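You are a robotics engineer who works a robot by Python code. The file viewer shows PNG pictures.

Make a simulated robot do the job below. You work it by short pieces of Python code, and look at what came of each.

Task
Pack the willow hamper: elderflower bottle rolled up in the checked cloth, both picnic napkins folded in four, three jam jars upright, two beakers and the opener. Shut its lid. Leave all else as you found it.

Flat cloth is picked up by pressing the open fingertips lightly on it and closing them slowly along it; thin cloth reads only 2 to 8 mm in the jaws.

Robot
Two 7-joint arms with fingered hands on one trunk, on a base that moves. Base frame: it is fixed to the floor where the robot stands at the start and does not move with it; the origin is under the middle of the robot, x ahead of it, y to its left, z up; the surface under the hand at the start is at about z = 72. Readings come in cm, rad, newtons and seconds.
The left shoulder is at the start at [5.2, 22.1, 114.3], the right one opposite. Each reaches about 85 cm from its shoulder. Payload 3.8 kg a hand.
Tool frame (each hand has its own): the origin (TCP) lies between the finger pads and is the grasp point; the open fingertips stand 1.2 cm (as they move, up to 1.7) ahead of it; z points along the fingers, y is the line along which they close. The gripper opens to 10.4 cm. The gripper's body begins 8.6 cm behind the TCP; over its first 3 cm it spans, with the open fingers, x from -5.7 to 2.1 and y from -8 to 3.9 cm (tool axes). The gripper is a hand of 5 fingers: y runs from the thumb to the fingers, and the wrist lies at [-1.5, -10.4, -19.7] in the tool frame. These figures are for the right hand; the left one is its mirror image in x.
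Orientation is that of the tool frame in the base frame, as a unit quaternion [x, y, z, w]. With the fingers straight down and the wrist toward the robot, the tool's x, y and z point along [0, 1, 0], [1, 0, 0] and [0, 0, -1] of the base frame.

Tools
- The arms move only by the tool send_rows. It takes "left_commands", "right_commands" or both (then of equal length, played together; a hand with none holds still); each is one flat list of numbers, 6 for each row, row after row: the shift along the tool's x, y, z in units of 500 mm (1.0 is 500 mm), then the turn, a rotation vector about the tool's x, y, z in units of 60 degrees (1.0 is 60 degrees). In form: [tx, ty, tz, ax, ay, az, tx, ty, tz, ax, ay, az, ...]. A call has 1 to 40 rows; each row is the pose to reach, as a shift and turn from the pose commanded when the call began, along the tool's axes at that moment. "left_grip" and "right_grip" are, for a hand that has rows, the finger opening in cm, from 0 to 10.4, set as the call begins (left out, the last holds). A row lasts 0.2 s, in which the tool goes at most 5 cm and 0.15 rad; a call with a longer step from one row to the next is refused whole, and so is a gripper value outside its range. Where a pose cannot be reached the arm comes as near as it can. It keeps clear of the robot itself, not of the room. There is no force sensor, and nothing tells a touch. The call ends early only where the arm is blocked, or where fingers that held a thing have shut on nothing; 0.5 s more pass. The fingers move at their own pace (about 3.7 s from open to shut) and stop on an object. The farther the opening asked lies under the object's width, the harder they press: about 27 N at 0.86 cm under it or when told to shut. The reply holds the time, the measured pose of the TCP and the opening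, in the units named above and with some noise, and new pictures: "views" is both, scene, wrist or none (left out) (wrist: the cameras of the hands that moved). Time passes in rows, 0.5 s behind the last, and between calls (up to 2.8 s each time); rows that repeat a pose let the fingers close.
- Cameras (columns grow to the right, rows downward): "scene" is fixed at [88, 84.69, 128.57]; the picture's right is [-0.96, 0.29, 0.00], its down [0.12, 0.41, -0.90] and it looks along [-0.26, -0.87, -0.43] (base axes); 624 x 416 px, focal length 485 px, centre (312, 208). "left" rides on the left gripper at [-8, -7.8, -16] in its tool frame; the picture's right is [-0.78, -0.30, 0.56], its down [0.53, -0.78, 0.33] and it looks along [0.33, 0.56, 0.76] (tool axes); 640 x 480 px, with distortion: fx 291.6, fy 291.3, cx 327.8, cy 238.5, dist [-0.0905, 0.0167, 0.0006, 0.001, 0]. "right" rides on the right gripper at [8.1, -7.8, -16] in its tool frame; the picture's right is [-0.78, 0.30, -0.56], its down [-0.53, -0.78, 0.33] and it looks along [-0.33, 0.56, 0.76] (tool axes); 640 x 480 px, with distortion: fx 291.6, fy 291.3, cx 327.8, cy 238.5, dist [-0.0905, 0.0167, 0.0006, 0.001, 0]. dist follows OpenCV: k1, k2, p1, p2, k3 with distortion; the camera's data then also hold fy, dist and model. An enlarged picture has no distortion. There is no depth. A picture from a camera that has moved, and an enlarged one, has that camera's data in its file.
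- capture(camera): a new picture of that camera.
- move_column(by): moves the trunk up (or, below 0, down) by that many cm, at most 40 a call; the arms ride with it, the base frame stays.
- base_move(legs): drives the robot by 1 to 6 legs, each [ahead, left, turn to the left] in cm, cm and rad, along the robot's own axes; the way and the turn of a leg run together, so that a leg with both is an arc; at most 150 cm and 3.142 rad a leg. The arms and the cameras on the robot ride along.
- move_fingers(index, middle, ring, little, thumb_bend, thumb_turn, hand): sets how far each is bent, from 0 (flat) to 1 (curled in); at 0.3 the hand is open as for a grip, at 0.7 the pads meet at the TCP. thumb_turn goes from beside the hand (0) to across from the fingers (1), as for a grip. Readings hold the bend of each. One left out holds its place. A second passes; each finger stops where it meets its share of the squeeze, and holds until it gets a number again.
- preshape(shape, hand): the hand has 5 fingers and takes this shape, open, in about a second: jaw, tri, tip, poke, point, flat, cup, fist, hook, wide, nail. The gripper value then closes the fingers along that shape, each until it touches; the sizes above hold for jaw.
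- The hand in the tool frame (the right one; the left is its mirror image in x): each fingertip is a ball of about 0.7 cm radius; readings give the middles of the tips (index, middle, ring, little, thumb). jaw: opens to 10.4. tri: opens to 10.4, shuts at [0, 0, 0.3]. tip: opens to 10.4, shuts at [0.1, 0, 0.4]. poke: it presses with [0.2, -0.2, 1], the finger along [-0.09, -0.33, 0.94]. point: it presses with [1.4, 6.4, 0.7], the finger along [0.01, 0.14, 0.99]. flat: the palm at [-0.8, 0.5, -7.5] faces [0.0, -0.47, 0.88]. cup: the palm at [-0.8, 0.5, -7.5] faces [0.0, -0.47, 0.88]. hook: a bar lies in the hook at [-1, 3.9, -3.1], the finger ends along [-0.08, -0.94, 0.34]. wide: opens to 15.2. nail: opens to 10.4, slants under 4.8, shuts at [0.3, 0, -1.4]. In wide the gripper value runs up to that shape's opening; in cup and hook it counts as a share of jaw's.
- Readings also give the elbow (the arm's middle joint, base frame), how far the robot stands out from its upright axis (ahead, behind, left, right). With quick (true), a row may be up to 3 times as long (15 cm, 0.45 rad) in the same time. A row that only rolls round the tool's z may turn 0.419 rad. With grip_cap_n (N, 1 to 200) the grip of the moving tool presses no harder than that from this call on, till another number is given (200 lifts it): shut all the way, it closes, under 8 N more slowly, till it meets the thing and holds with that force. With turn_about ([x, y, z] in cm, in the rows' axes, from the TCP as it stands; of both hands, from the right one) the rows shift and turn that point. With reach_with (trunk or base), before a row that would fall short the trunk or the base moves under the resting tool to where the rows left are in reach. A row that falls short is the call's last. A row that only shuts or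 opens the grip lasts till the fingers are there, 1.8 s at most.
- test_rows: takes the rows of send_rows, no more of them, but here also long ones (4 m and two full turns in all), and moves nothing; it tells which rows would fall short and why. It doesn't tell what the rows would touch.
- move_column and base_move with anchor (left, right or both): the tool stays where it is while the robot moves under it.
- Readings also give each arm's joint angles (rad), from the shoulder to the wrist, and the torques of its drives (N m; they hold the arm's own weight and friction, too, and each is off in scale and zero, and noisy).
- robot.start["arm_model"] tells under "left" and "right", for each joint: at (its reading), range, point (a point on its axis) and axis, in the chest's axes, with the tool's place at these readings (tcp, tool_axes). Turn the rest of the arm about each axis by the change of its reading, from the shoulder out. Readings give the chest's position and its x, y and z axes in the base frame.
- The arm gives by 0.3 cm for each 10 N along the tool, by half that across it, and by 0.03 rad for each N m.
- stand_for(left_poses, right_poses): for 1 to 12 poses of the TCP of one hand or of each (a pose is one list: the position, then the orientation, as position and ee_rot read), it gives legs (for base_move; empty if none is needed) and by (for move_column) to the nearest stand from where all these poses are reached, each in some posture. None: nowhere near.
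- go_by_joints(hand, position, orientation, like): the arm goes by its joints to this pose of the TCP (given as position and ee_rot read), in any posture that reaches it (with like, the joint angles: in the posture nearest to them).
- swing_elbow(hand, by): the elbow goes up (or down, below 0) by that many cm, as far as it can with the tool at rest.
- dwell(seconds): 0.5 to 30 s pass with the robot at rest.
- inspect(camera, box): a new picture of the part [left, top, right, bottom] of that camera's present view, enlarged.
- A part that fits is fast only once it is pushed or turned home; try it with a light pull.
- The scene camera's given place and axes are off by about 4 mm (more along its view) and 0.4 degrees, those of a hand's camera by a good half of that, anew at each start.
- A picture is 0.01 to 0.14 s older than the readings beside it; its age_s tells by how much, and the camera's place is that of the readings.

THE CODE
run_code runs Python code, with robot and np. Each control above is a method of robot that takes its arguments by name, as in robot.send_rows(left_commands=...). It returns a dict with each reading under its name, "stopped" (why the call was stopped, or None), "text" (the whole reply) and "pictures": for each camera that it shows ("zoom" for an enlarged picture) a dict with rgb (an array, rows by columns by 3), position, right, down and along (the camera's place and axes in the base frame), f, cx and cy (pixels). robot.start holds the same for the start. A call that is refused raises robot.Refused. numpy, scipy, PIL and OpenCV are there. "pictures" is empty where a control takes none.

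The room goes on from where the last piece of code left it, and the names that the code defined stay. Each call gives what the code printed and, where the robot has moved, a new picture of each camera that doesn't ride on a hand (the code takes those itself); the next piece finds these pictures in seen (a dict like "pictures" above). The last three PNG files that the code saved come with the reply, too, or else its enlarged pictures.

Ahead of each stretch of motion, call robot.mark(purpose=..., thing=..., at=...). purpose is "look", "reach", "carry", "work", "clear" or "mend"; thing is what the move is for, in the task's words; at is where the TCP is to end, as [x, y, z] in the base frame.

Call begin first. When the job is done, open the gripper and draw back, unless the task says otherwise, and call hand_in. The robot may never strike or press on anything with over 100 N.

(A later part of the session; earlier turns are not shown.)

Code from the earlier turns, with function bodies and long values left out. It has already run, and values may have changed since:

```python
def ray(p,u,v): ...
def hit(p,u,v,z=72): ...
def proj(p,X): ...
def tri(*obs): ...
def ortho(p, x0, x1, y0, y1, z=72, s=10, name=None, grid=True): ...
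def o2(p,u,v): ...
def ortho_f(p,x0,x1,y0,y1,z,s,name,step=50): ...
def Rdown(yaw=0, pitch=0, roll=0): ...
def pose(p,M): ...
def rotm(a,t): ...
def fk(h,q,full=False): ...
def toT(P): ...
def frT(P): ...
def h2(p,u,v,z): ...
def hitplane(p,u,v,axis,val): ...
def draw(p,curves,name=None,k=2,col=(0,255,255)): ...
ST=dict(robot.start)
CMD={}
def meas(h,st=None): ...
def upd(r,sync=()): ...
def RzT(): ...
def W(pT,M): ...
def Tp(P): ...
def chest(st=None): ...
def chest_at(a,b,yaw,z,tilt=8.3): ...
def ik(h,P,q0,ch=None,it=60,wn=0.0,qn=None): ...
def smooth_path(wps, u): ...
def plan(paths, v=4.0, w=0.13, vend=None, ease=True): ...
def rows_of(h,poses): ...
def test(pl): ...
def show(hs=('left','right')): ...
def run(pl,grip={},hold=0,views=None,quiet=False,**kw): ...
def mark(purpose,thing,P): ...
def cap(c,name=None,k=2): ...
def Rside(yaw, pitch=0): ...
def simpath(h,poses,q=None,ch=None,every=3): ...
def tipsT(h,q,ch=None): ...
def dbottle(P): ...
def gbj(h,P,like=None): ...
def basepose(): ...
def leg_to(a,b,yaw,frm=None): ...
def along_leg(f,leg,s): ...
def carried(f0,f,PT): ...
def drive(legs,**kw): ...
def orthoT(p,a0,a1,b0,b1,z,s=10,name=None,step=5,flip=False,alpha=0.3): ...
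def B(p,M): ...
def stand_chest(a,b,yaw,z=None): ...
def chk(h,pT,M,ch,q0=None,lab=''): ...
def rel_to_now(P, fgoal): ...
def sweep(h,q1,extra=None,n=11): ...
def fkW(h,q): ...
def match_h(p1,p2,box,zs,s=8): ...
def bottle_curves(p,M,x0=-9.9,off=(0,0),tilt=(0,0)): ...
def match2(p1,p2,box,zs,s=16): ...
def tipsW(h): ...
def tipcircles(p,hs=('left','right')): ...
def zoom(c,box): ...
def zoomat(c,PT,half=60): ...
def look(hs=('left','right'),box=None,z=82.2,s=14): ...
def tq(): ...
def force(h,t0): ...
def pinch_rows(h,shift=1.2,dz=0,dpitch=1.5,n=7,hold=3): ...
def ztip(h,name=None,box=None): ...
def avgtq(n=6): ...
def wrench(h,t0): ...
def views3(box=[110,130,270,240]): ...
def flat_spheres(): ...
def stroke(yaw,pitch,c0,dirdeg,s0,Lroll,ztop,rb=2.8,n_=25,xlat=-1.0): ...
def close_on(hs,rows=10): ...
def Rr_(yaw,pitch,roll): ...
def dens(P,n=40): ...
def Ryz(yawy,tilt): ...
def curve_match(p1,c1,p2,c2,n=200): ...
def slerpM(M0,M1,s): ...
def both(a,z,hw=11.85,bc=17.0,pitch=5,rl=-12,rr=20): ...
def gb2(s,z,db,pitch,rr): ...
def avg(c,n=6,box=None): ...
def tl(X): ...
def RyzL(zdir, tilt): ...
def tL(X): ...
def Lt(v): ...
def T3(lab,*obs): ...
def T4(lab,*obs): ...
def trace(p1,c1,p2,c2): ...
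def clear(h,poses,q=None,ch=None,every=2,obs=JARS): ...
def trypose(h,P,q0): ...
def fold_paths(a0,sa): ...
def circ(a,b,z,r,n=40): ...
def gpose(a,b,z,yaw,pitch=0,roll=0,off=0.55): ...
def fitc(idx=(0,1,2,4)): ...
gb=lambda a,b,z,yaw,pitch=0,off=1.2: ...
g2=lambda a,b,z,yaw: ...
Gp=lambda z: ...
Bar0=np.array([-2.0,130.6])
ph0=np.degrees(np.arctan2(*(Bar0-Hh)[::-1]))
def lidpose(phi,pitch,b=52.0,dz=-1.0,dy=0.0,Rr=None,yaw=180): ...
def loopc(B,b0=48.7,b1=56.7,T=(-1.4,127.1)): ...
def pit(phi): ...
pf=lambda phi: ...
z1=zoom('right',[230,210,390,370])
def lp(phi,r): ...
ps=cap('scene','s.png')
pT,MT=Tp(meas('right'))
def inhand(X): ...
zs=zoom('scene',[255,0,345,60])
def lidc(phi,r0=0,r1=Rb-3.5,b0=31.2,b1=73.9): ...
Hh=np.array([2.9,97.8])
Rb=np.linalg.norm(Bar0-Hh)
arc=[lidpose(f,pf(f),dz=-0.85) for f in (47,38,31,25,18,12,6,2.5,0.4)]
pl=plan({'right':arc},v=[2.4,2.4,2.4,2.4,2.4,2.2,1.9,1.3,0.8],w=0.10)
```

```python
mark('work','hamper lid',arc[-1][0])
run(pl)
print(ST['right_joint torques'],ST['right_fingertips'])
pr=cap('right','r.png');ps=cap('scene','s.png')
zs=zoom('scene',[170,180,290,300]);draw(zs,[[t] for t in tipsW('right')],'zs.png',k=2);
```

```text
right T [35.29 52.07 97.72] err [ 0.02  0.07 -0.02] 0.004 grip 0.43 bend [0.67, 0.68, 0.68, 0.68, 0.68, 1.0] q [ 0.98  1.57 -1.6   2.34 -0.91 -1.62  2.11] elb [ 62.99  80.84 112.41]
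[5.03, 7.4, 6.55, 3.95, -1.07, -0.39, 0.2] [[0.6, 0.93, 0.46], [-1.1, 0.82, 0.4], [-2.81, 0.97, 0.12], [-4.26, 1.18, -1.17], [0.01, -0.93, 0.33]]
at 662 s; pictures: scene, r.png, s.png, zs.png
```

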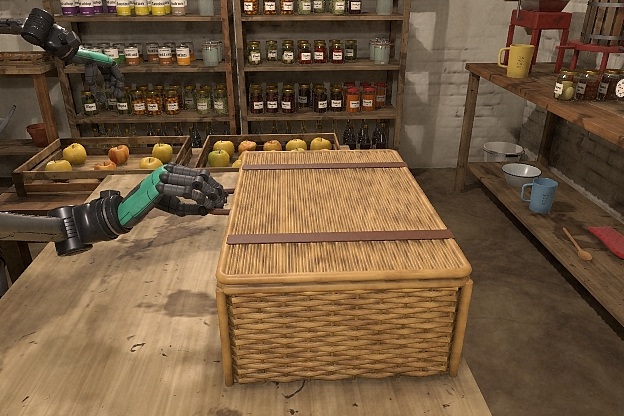

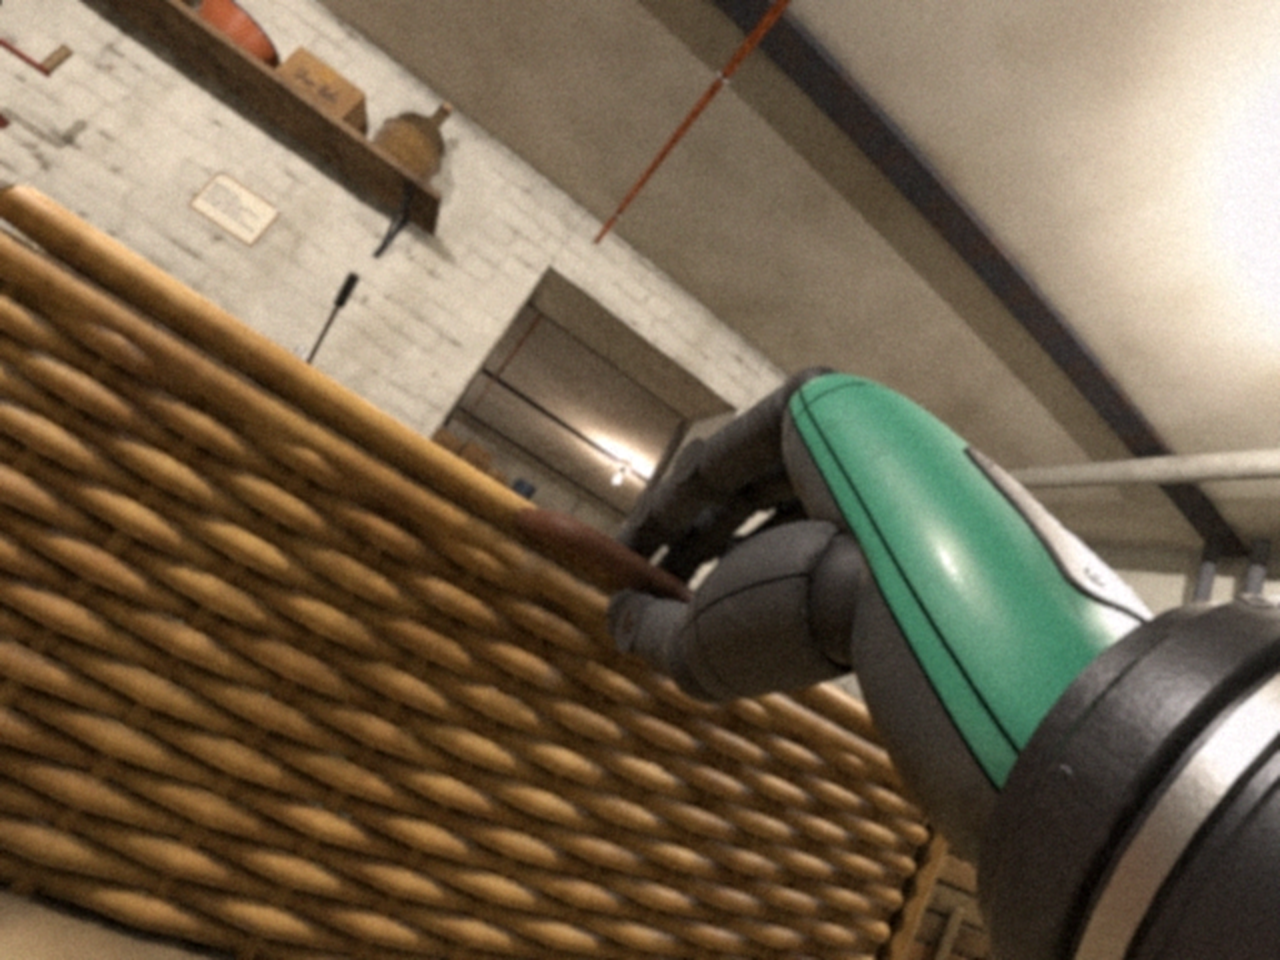

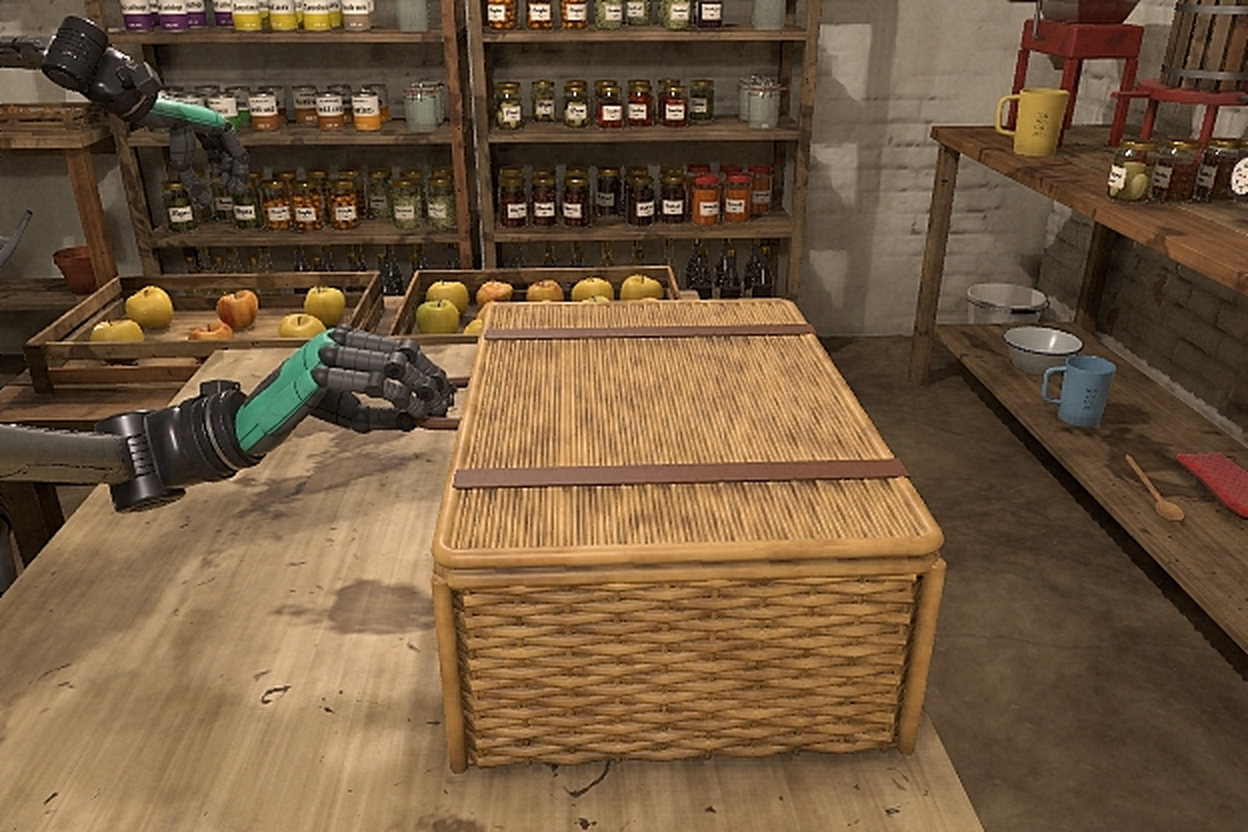

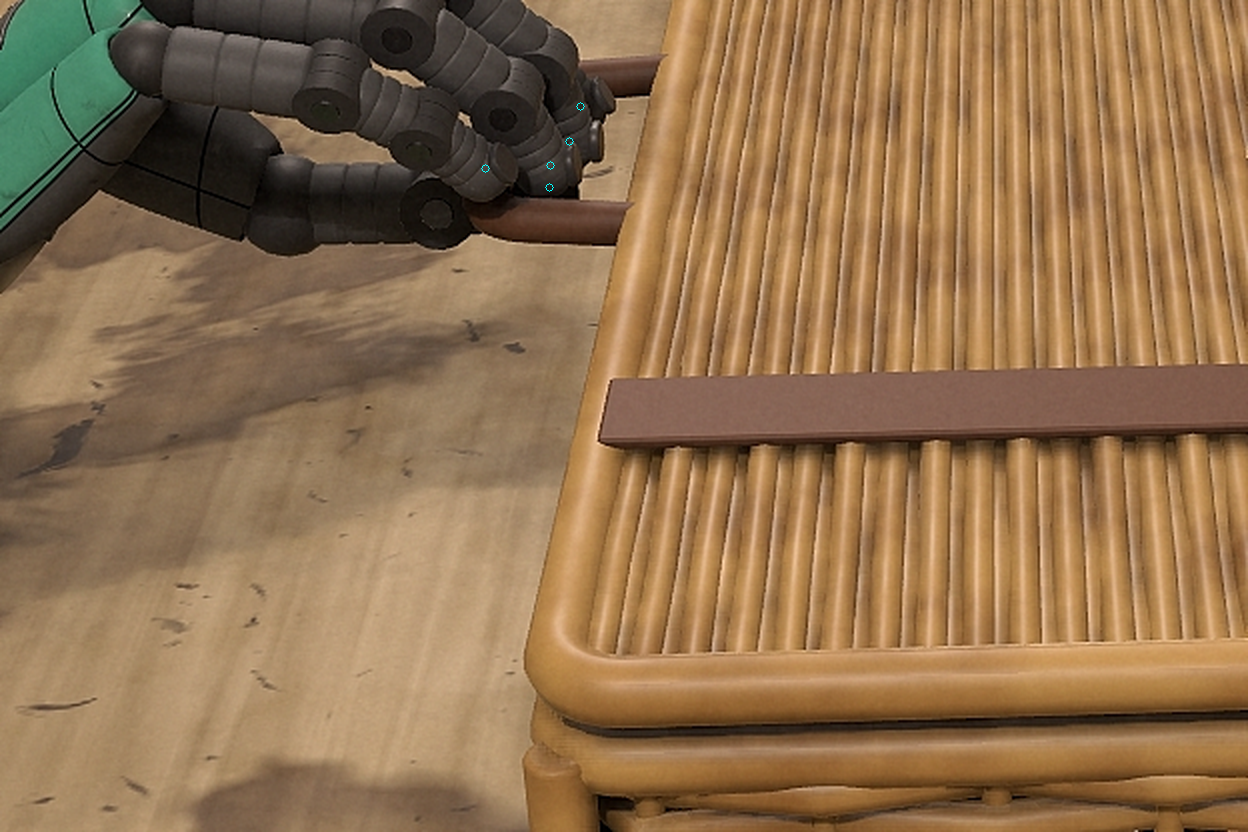

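```python
c=[]
def scan(n,v,d=0):
    if isinstance(v,dict):
        if 'rgb' in v and 'position' in v:
            X=np.array([frT([145,45,0]),frT([145,45,60])]);dep=(X-v['position'])@v['along']
            cs=dep/np.linalg.norm(X-v['position'],axis=1)
            if (cs>0.6).all():
                uv=proj(v,X)
                if ((uv>0)&(uv<[v['rgb'].shape[1],v['rgb'].shape[0]])).all(): c.append((n,v));print(n,toT(v['position']),uv.round().tolist())
        elif d<2:
            for k,x in v.items(): scan(n+'.'+str(k),x,d+1)
    elif isinstance(v,(list,tuple)) and d<2 and len(v)<60:
        for k,x in enumerate(v): scan(n+'.'+str(k),x,d+1)
for n,v in list(globals().items()):
    if n not in('c',) and not n.startswith('_'): scan(n,v)
scan('start',robot.start)
for i,(n,v) in enumerate(c[:3]):
    box=lambda z:np.array([frT(x) for p,q in zip([[95,5,z],[148,5,z],[148,80,z],[95,80,z]],[[148,5,z],[148,80,z],[95,80,z],[95,5,z]]) for x in np.linspace(p,q,10)])
    draw(v,[box(0)],'b%d.png'%i)
```

```text
pics.left [  2.34  10.99 117.89] [[364.0, 117.0], [302.0, 34.0]]
pics.right [ -1.08  -7.59 123.1 ] [[266.0, 95.0], [320.0, 7.0]]
Rr [ -1.08  -7.59 123.1 ] [[266.0, 95.0], [320.0, 7.0]]
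ST.pictures.right [ -1.08  -7.59 123.1 ] [[266.0, 95.0], [320.0, 7.0]]
ST.pictures.left [  2.34  10.99 117.89] [[364.0, 117.0], [302.0, 34.0]]
p2 [  2.35  11.01 117.91] [[364.0, 117.0], [302.0, 34.0]]
start.pictures.right [ -1.08  -7.59 123.1 ] [[266.0, 95.0], [320.0, 7.0]]
start.pictures.left [  2.34  10.99 117.89] [[364.0, 117.0], [302.0, 34.0]]
at 662 s; pictures: b0.png, b1.png, b2.png
```

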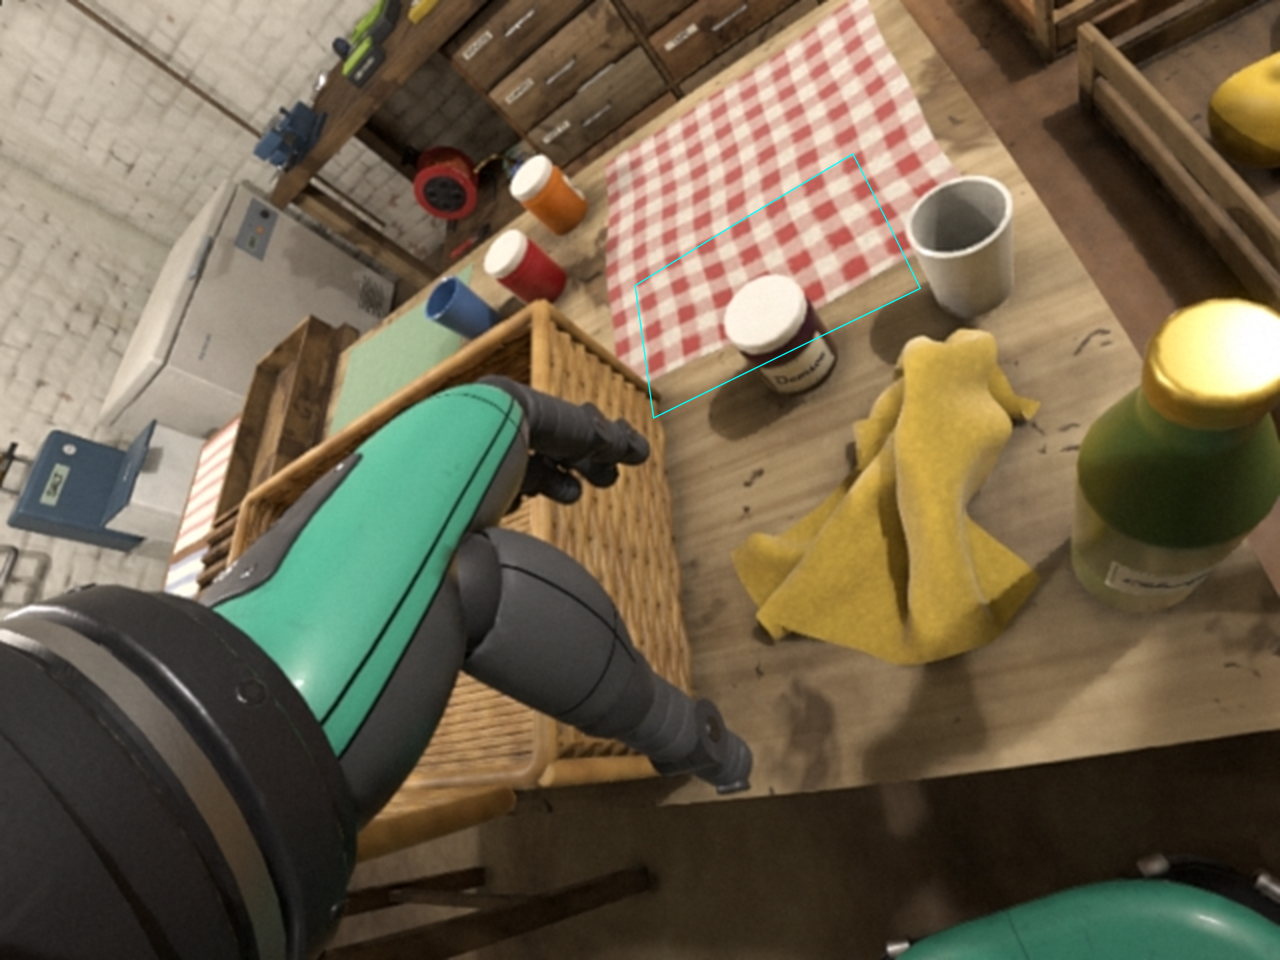

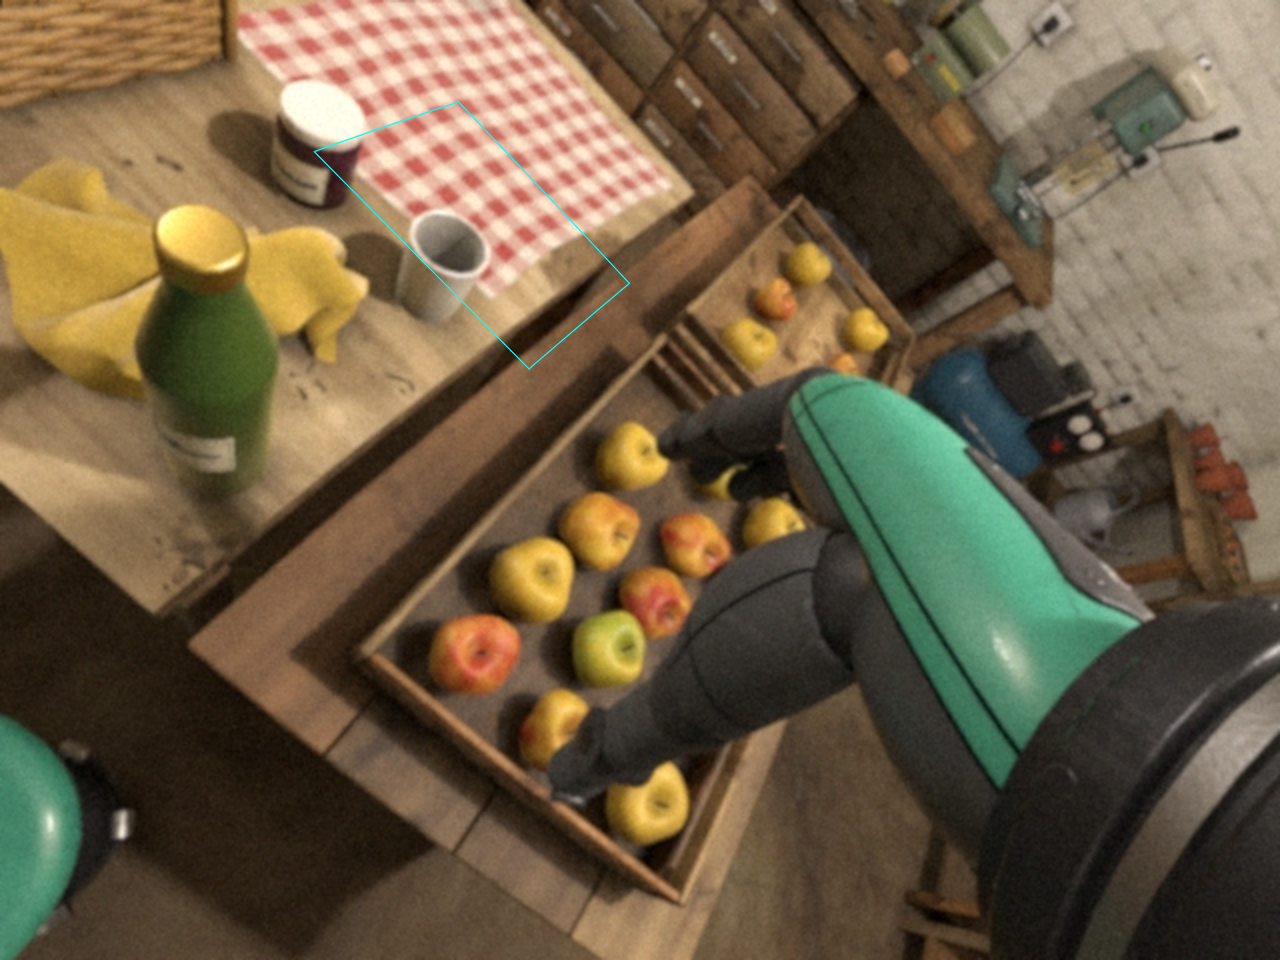

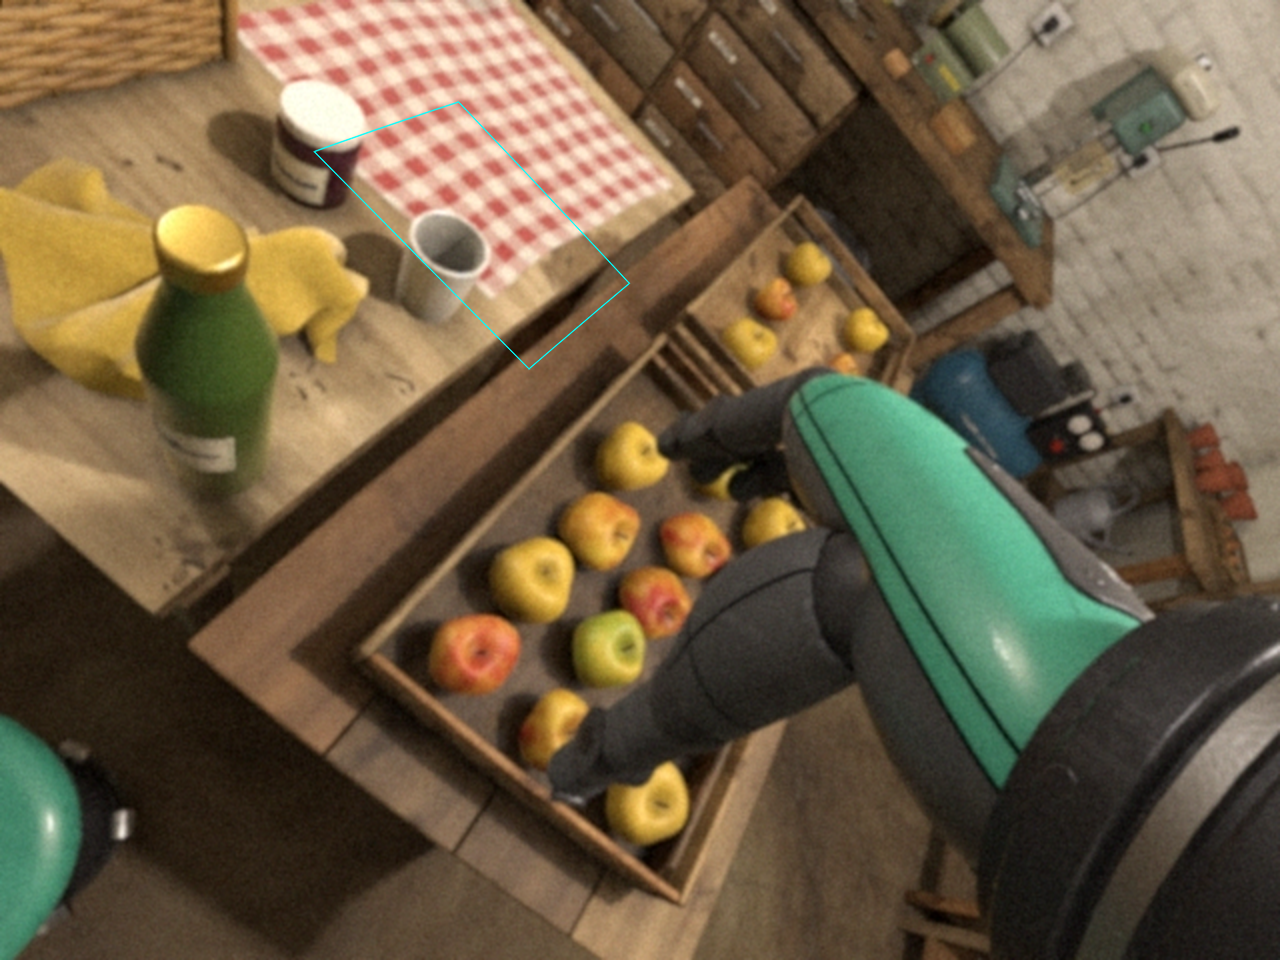

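```python
print(hitplane(*o2(c[1][1],900,150),2,88),hitplane(*o2(c[1][1],690,190),2,0))
a=CMD['right'];d=frT([1,0,0])-frT([0,0,0])
rows=[(a[0]+d*s,a[1]) for s in (0,0,0.05,0.2,0.6,1.3,2.1,2.7,3.0)]
pl={'right':rows};test(pl)
mark('clear','hamper lid',a[0]+d*17)
r=run(pl,grip={'right':6.0},grip_cap_n=200)
if not r['stopped'] and ST['right_grip_width']>4:
    b=basepose();drive([leg_to(b[0]+14,b[1],np.degrees(b[2]))])
show()
ps=cap('scene','s.png');pr=cap('right','r.png');zs=zoom('scene',[200,230,490,400]);draw(zs,[],'zs.png',k=2);
```

```text
[131.54 -17.45  88.  ] [213.4   17.32   0.  ]
9 rows: every row is in reach
right T [38.33 52.07 97.72] err [ 0.07  0.07 -0.02] 0.006 grip 5.91 bend [0.47, 0.47, 0.47, 0.47, 0.48, 1.0] q [ 0.93  1.58 -1.62  2.42 -0.96 -1.7   2.08] elb [ 63.31  81.1  112.61]
base [109.3   40.07] -150.0 None [53.0, 36.0, 57.0, 58.0] grips 3.23 5.91
left T [ 82.15  -8.72 101.  ] err [0. 0. 0.] 0.000 grip 3.23 bend [0.57, 0.57, 0.58, 0.58, 0.57, 1.0] q [ 2.39  1.39 -2.12  2.35  0.94 -1.33  1.33] elb [123.81  -9.4  118.09]
right T [52.25 52.16 97.65] err [0. 0. 0.] 0.000 grip 5.91 bend [0.47, 0.47, 0.47, 0.47, 0.48, 1.0] q [ 0.93  1.58 -1.62  2.42 -0.96 -1.7   2.08] elb [ 77.26  81.17 112.49]
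at 667 s; pictures: scene, s.png, r.png, zs.png
```

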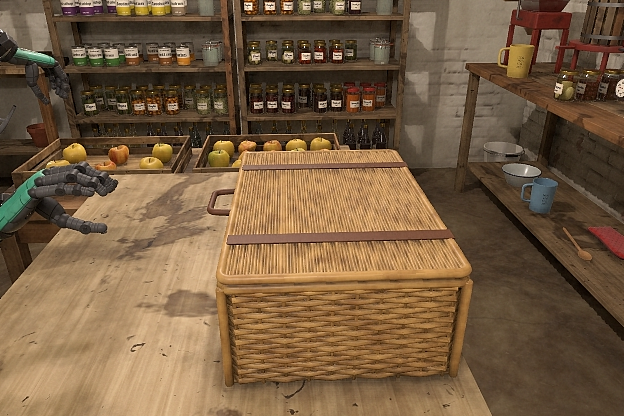

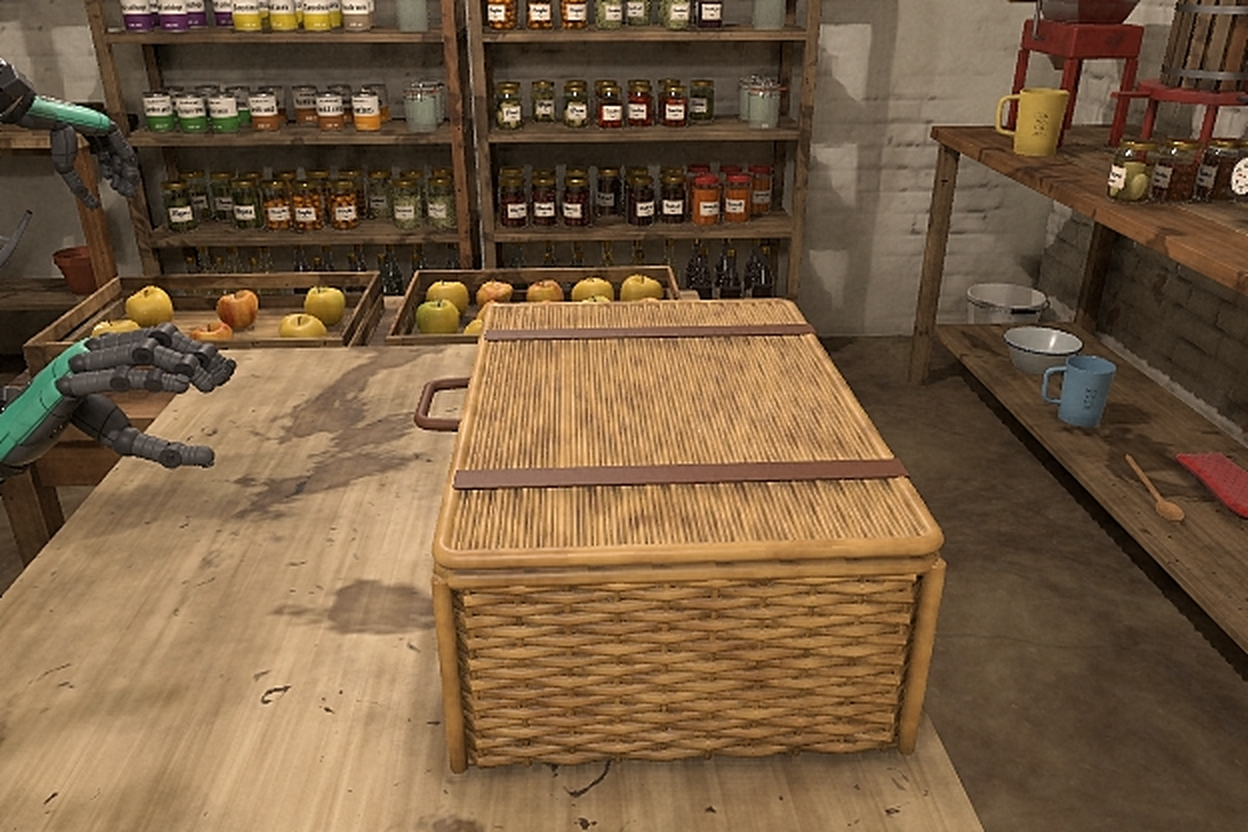

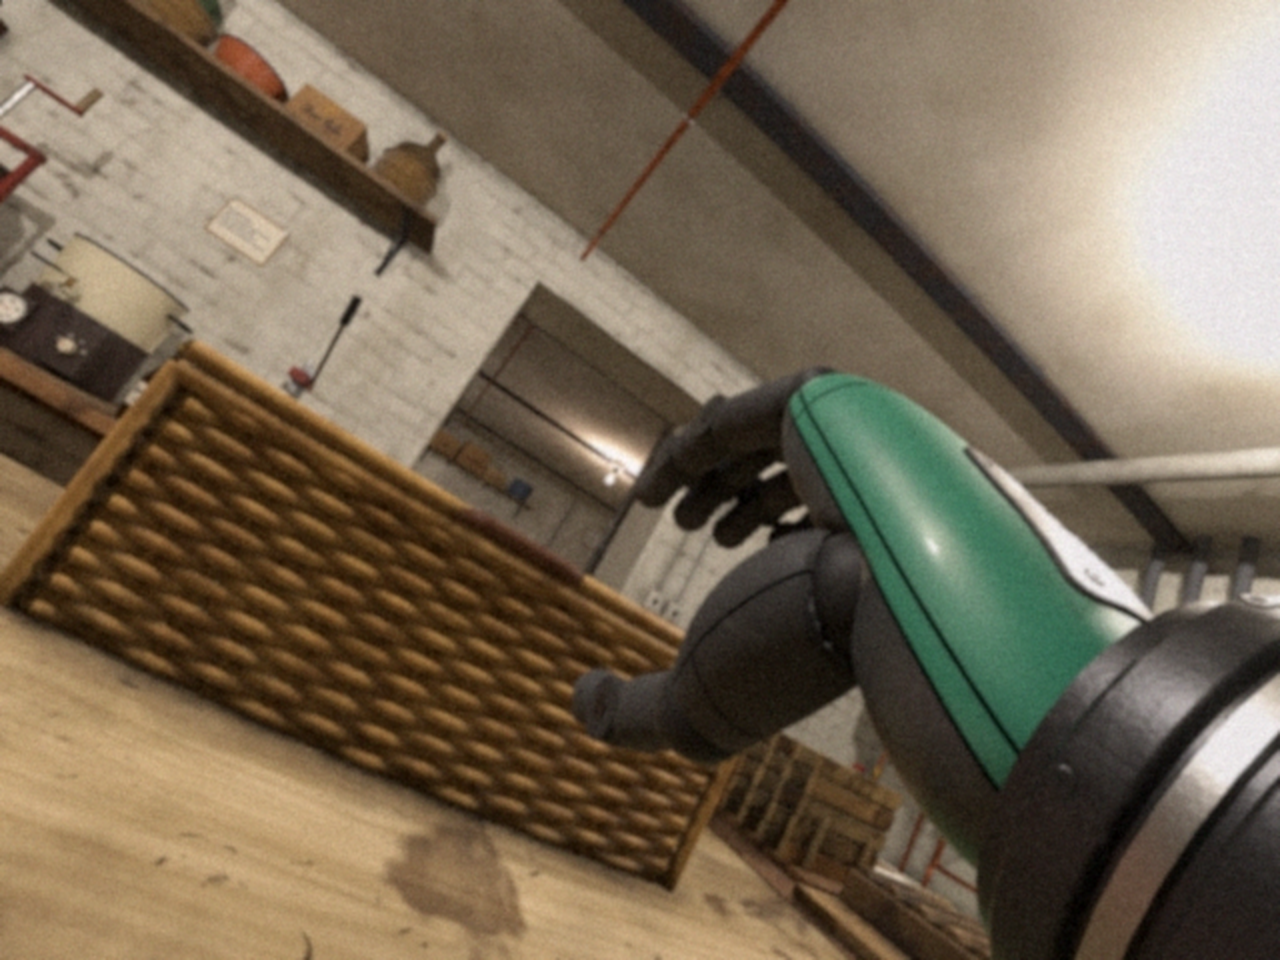

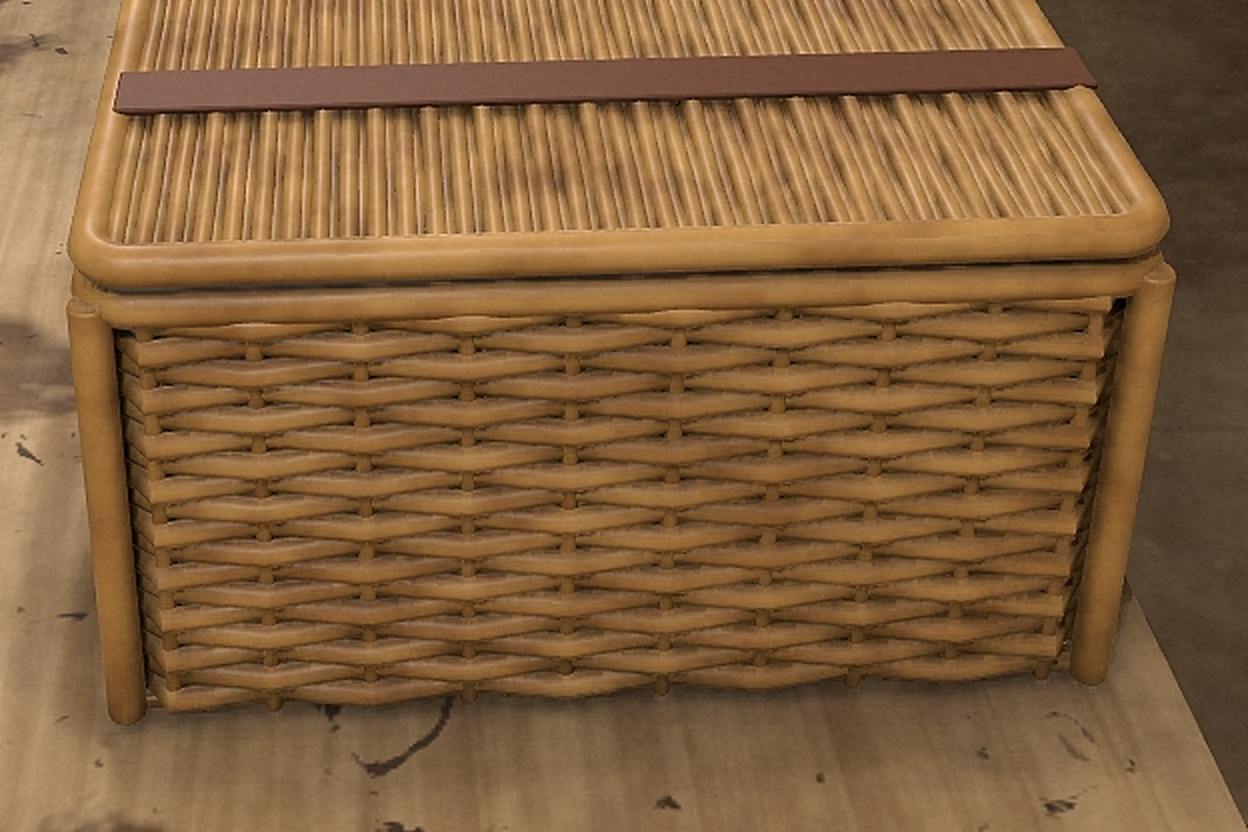

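Request:
hand_in()

```text
Handed in.
```

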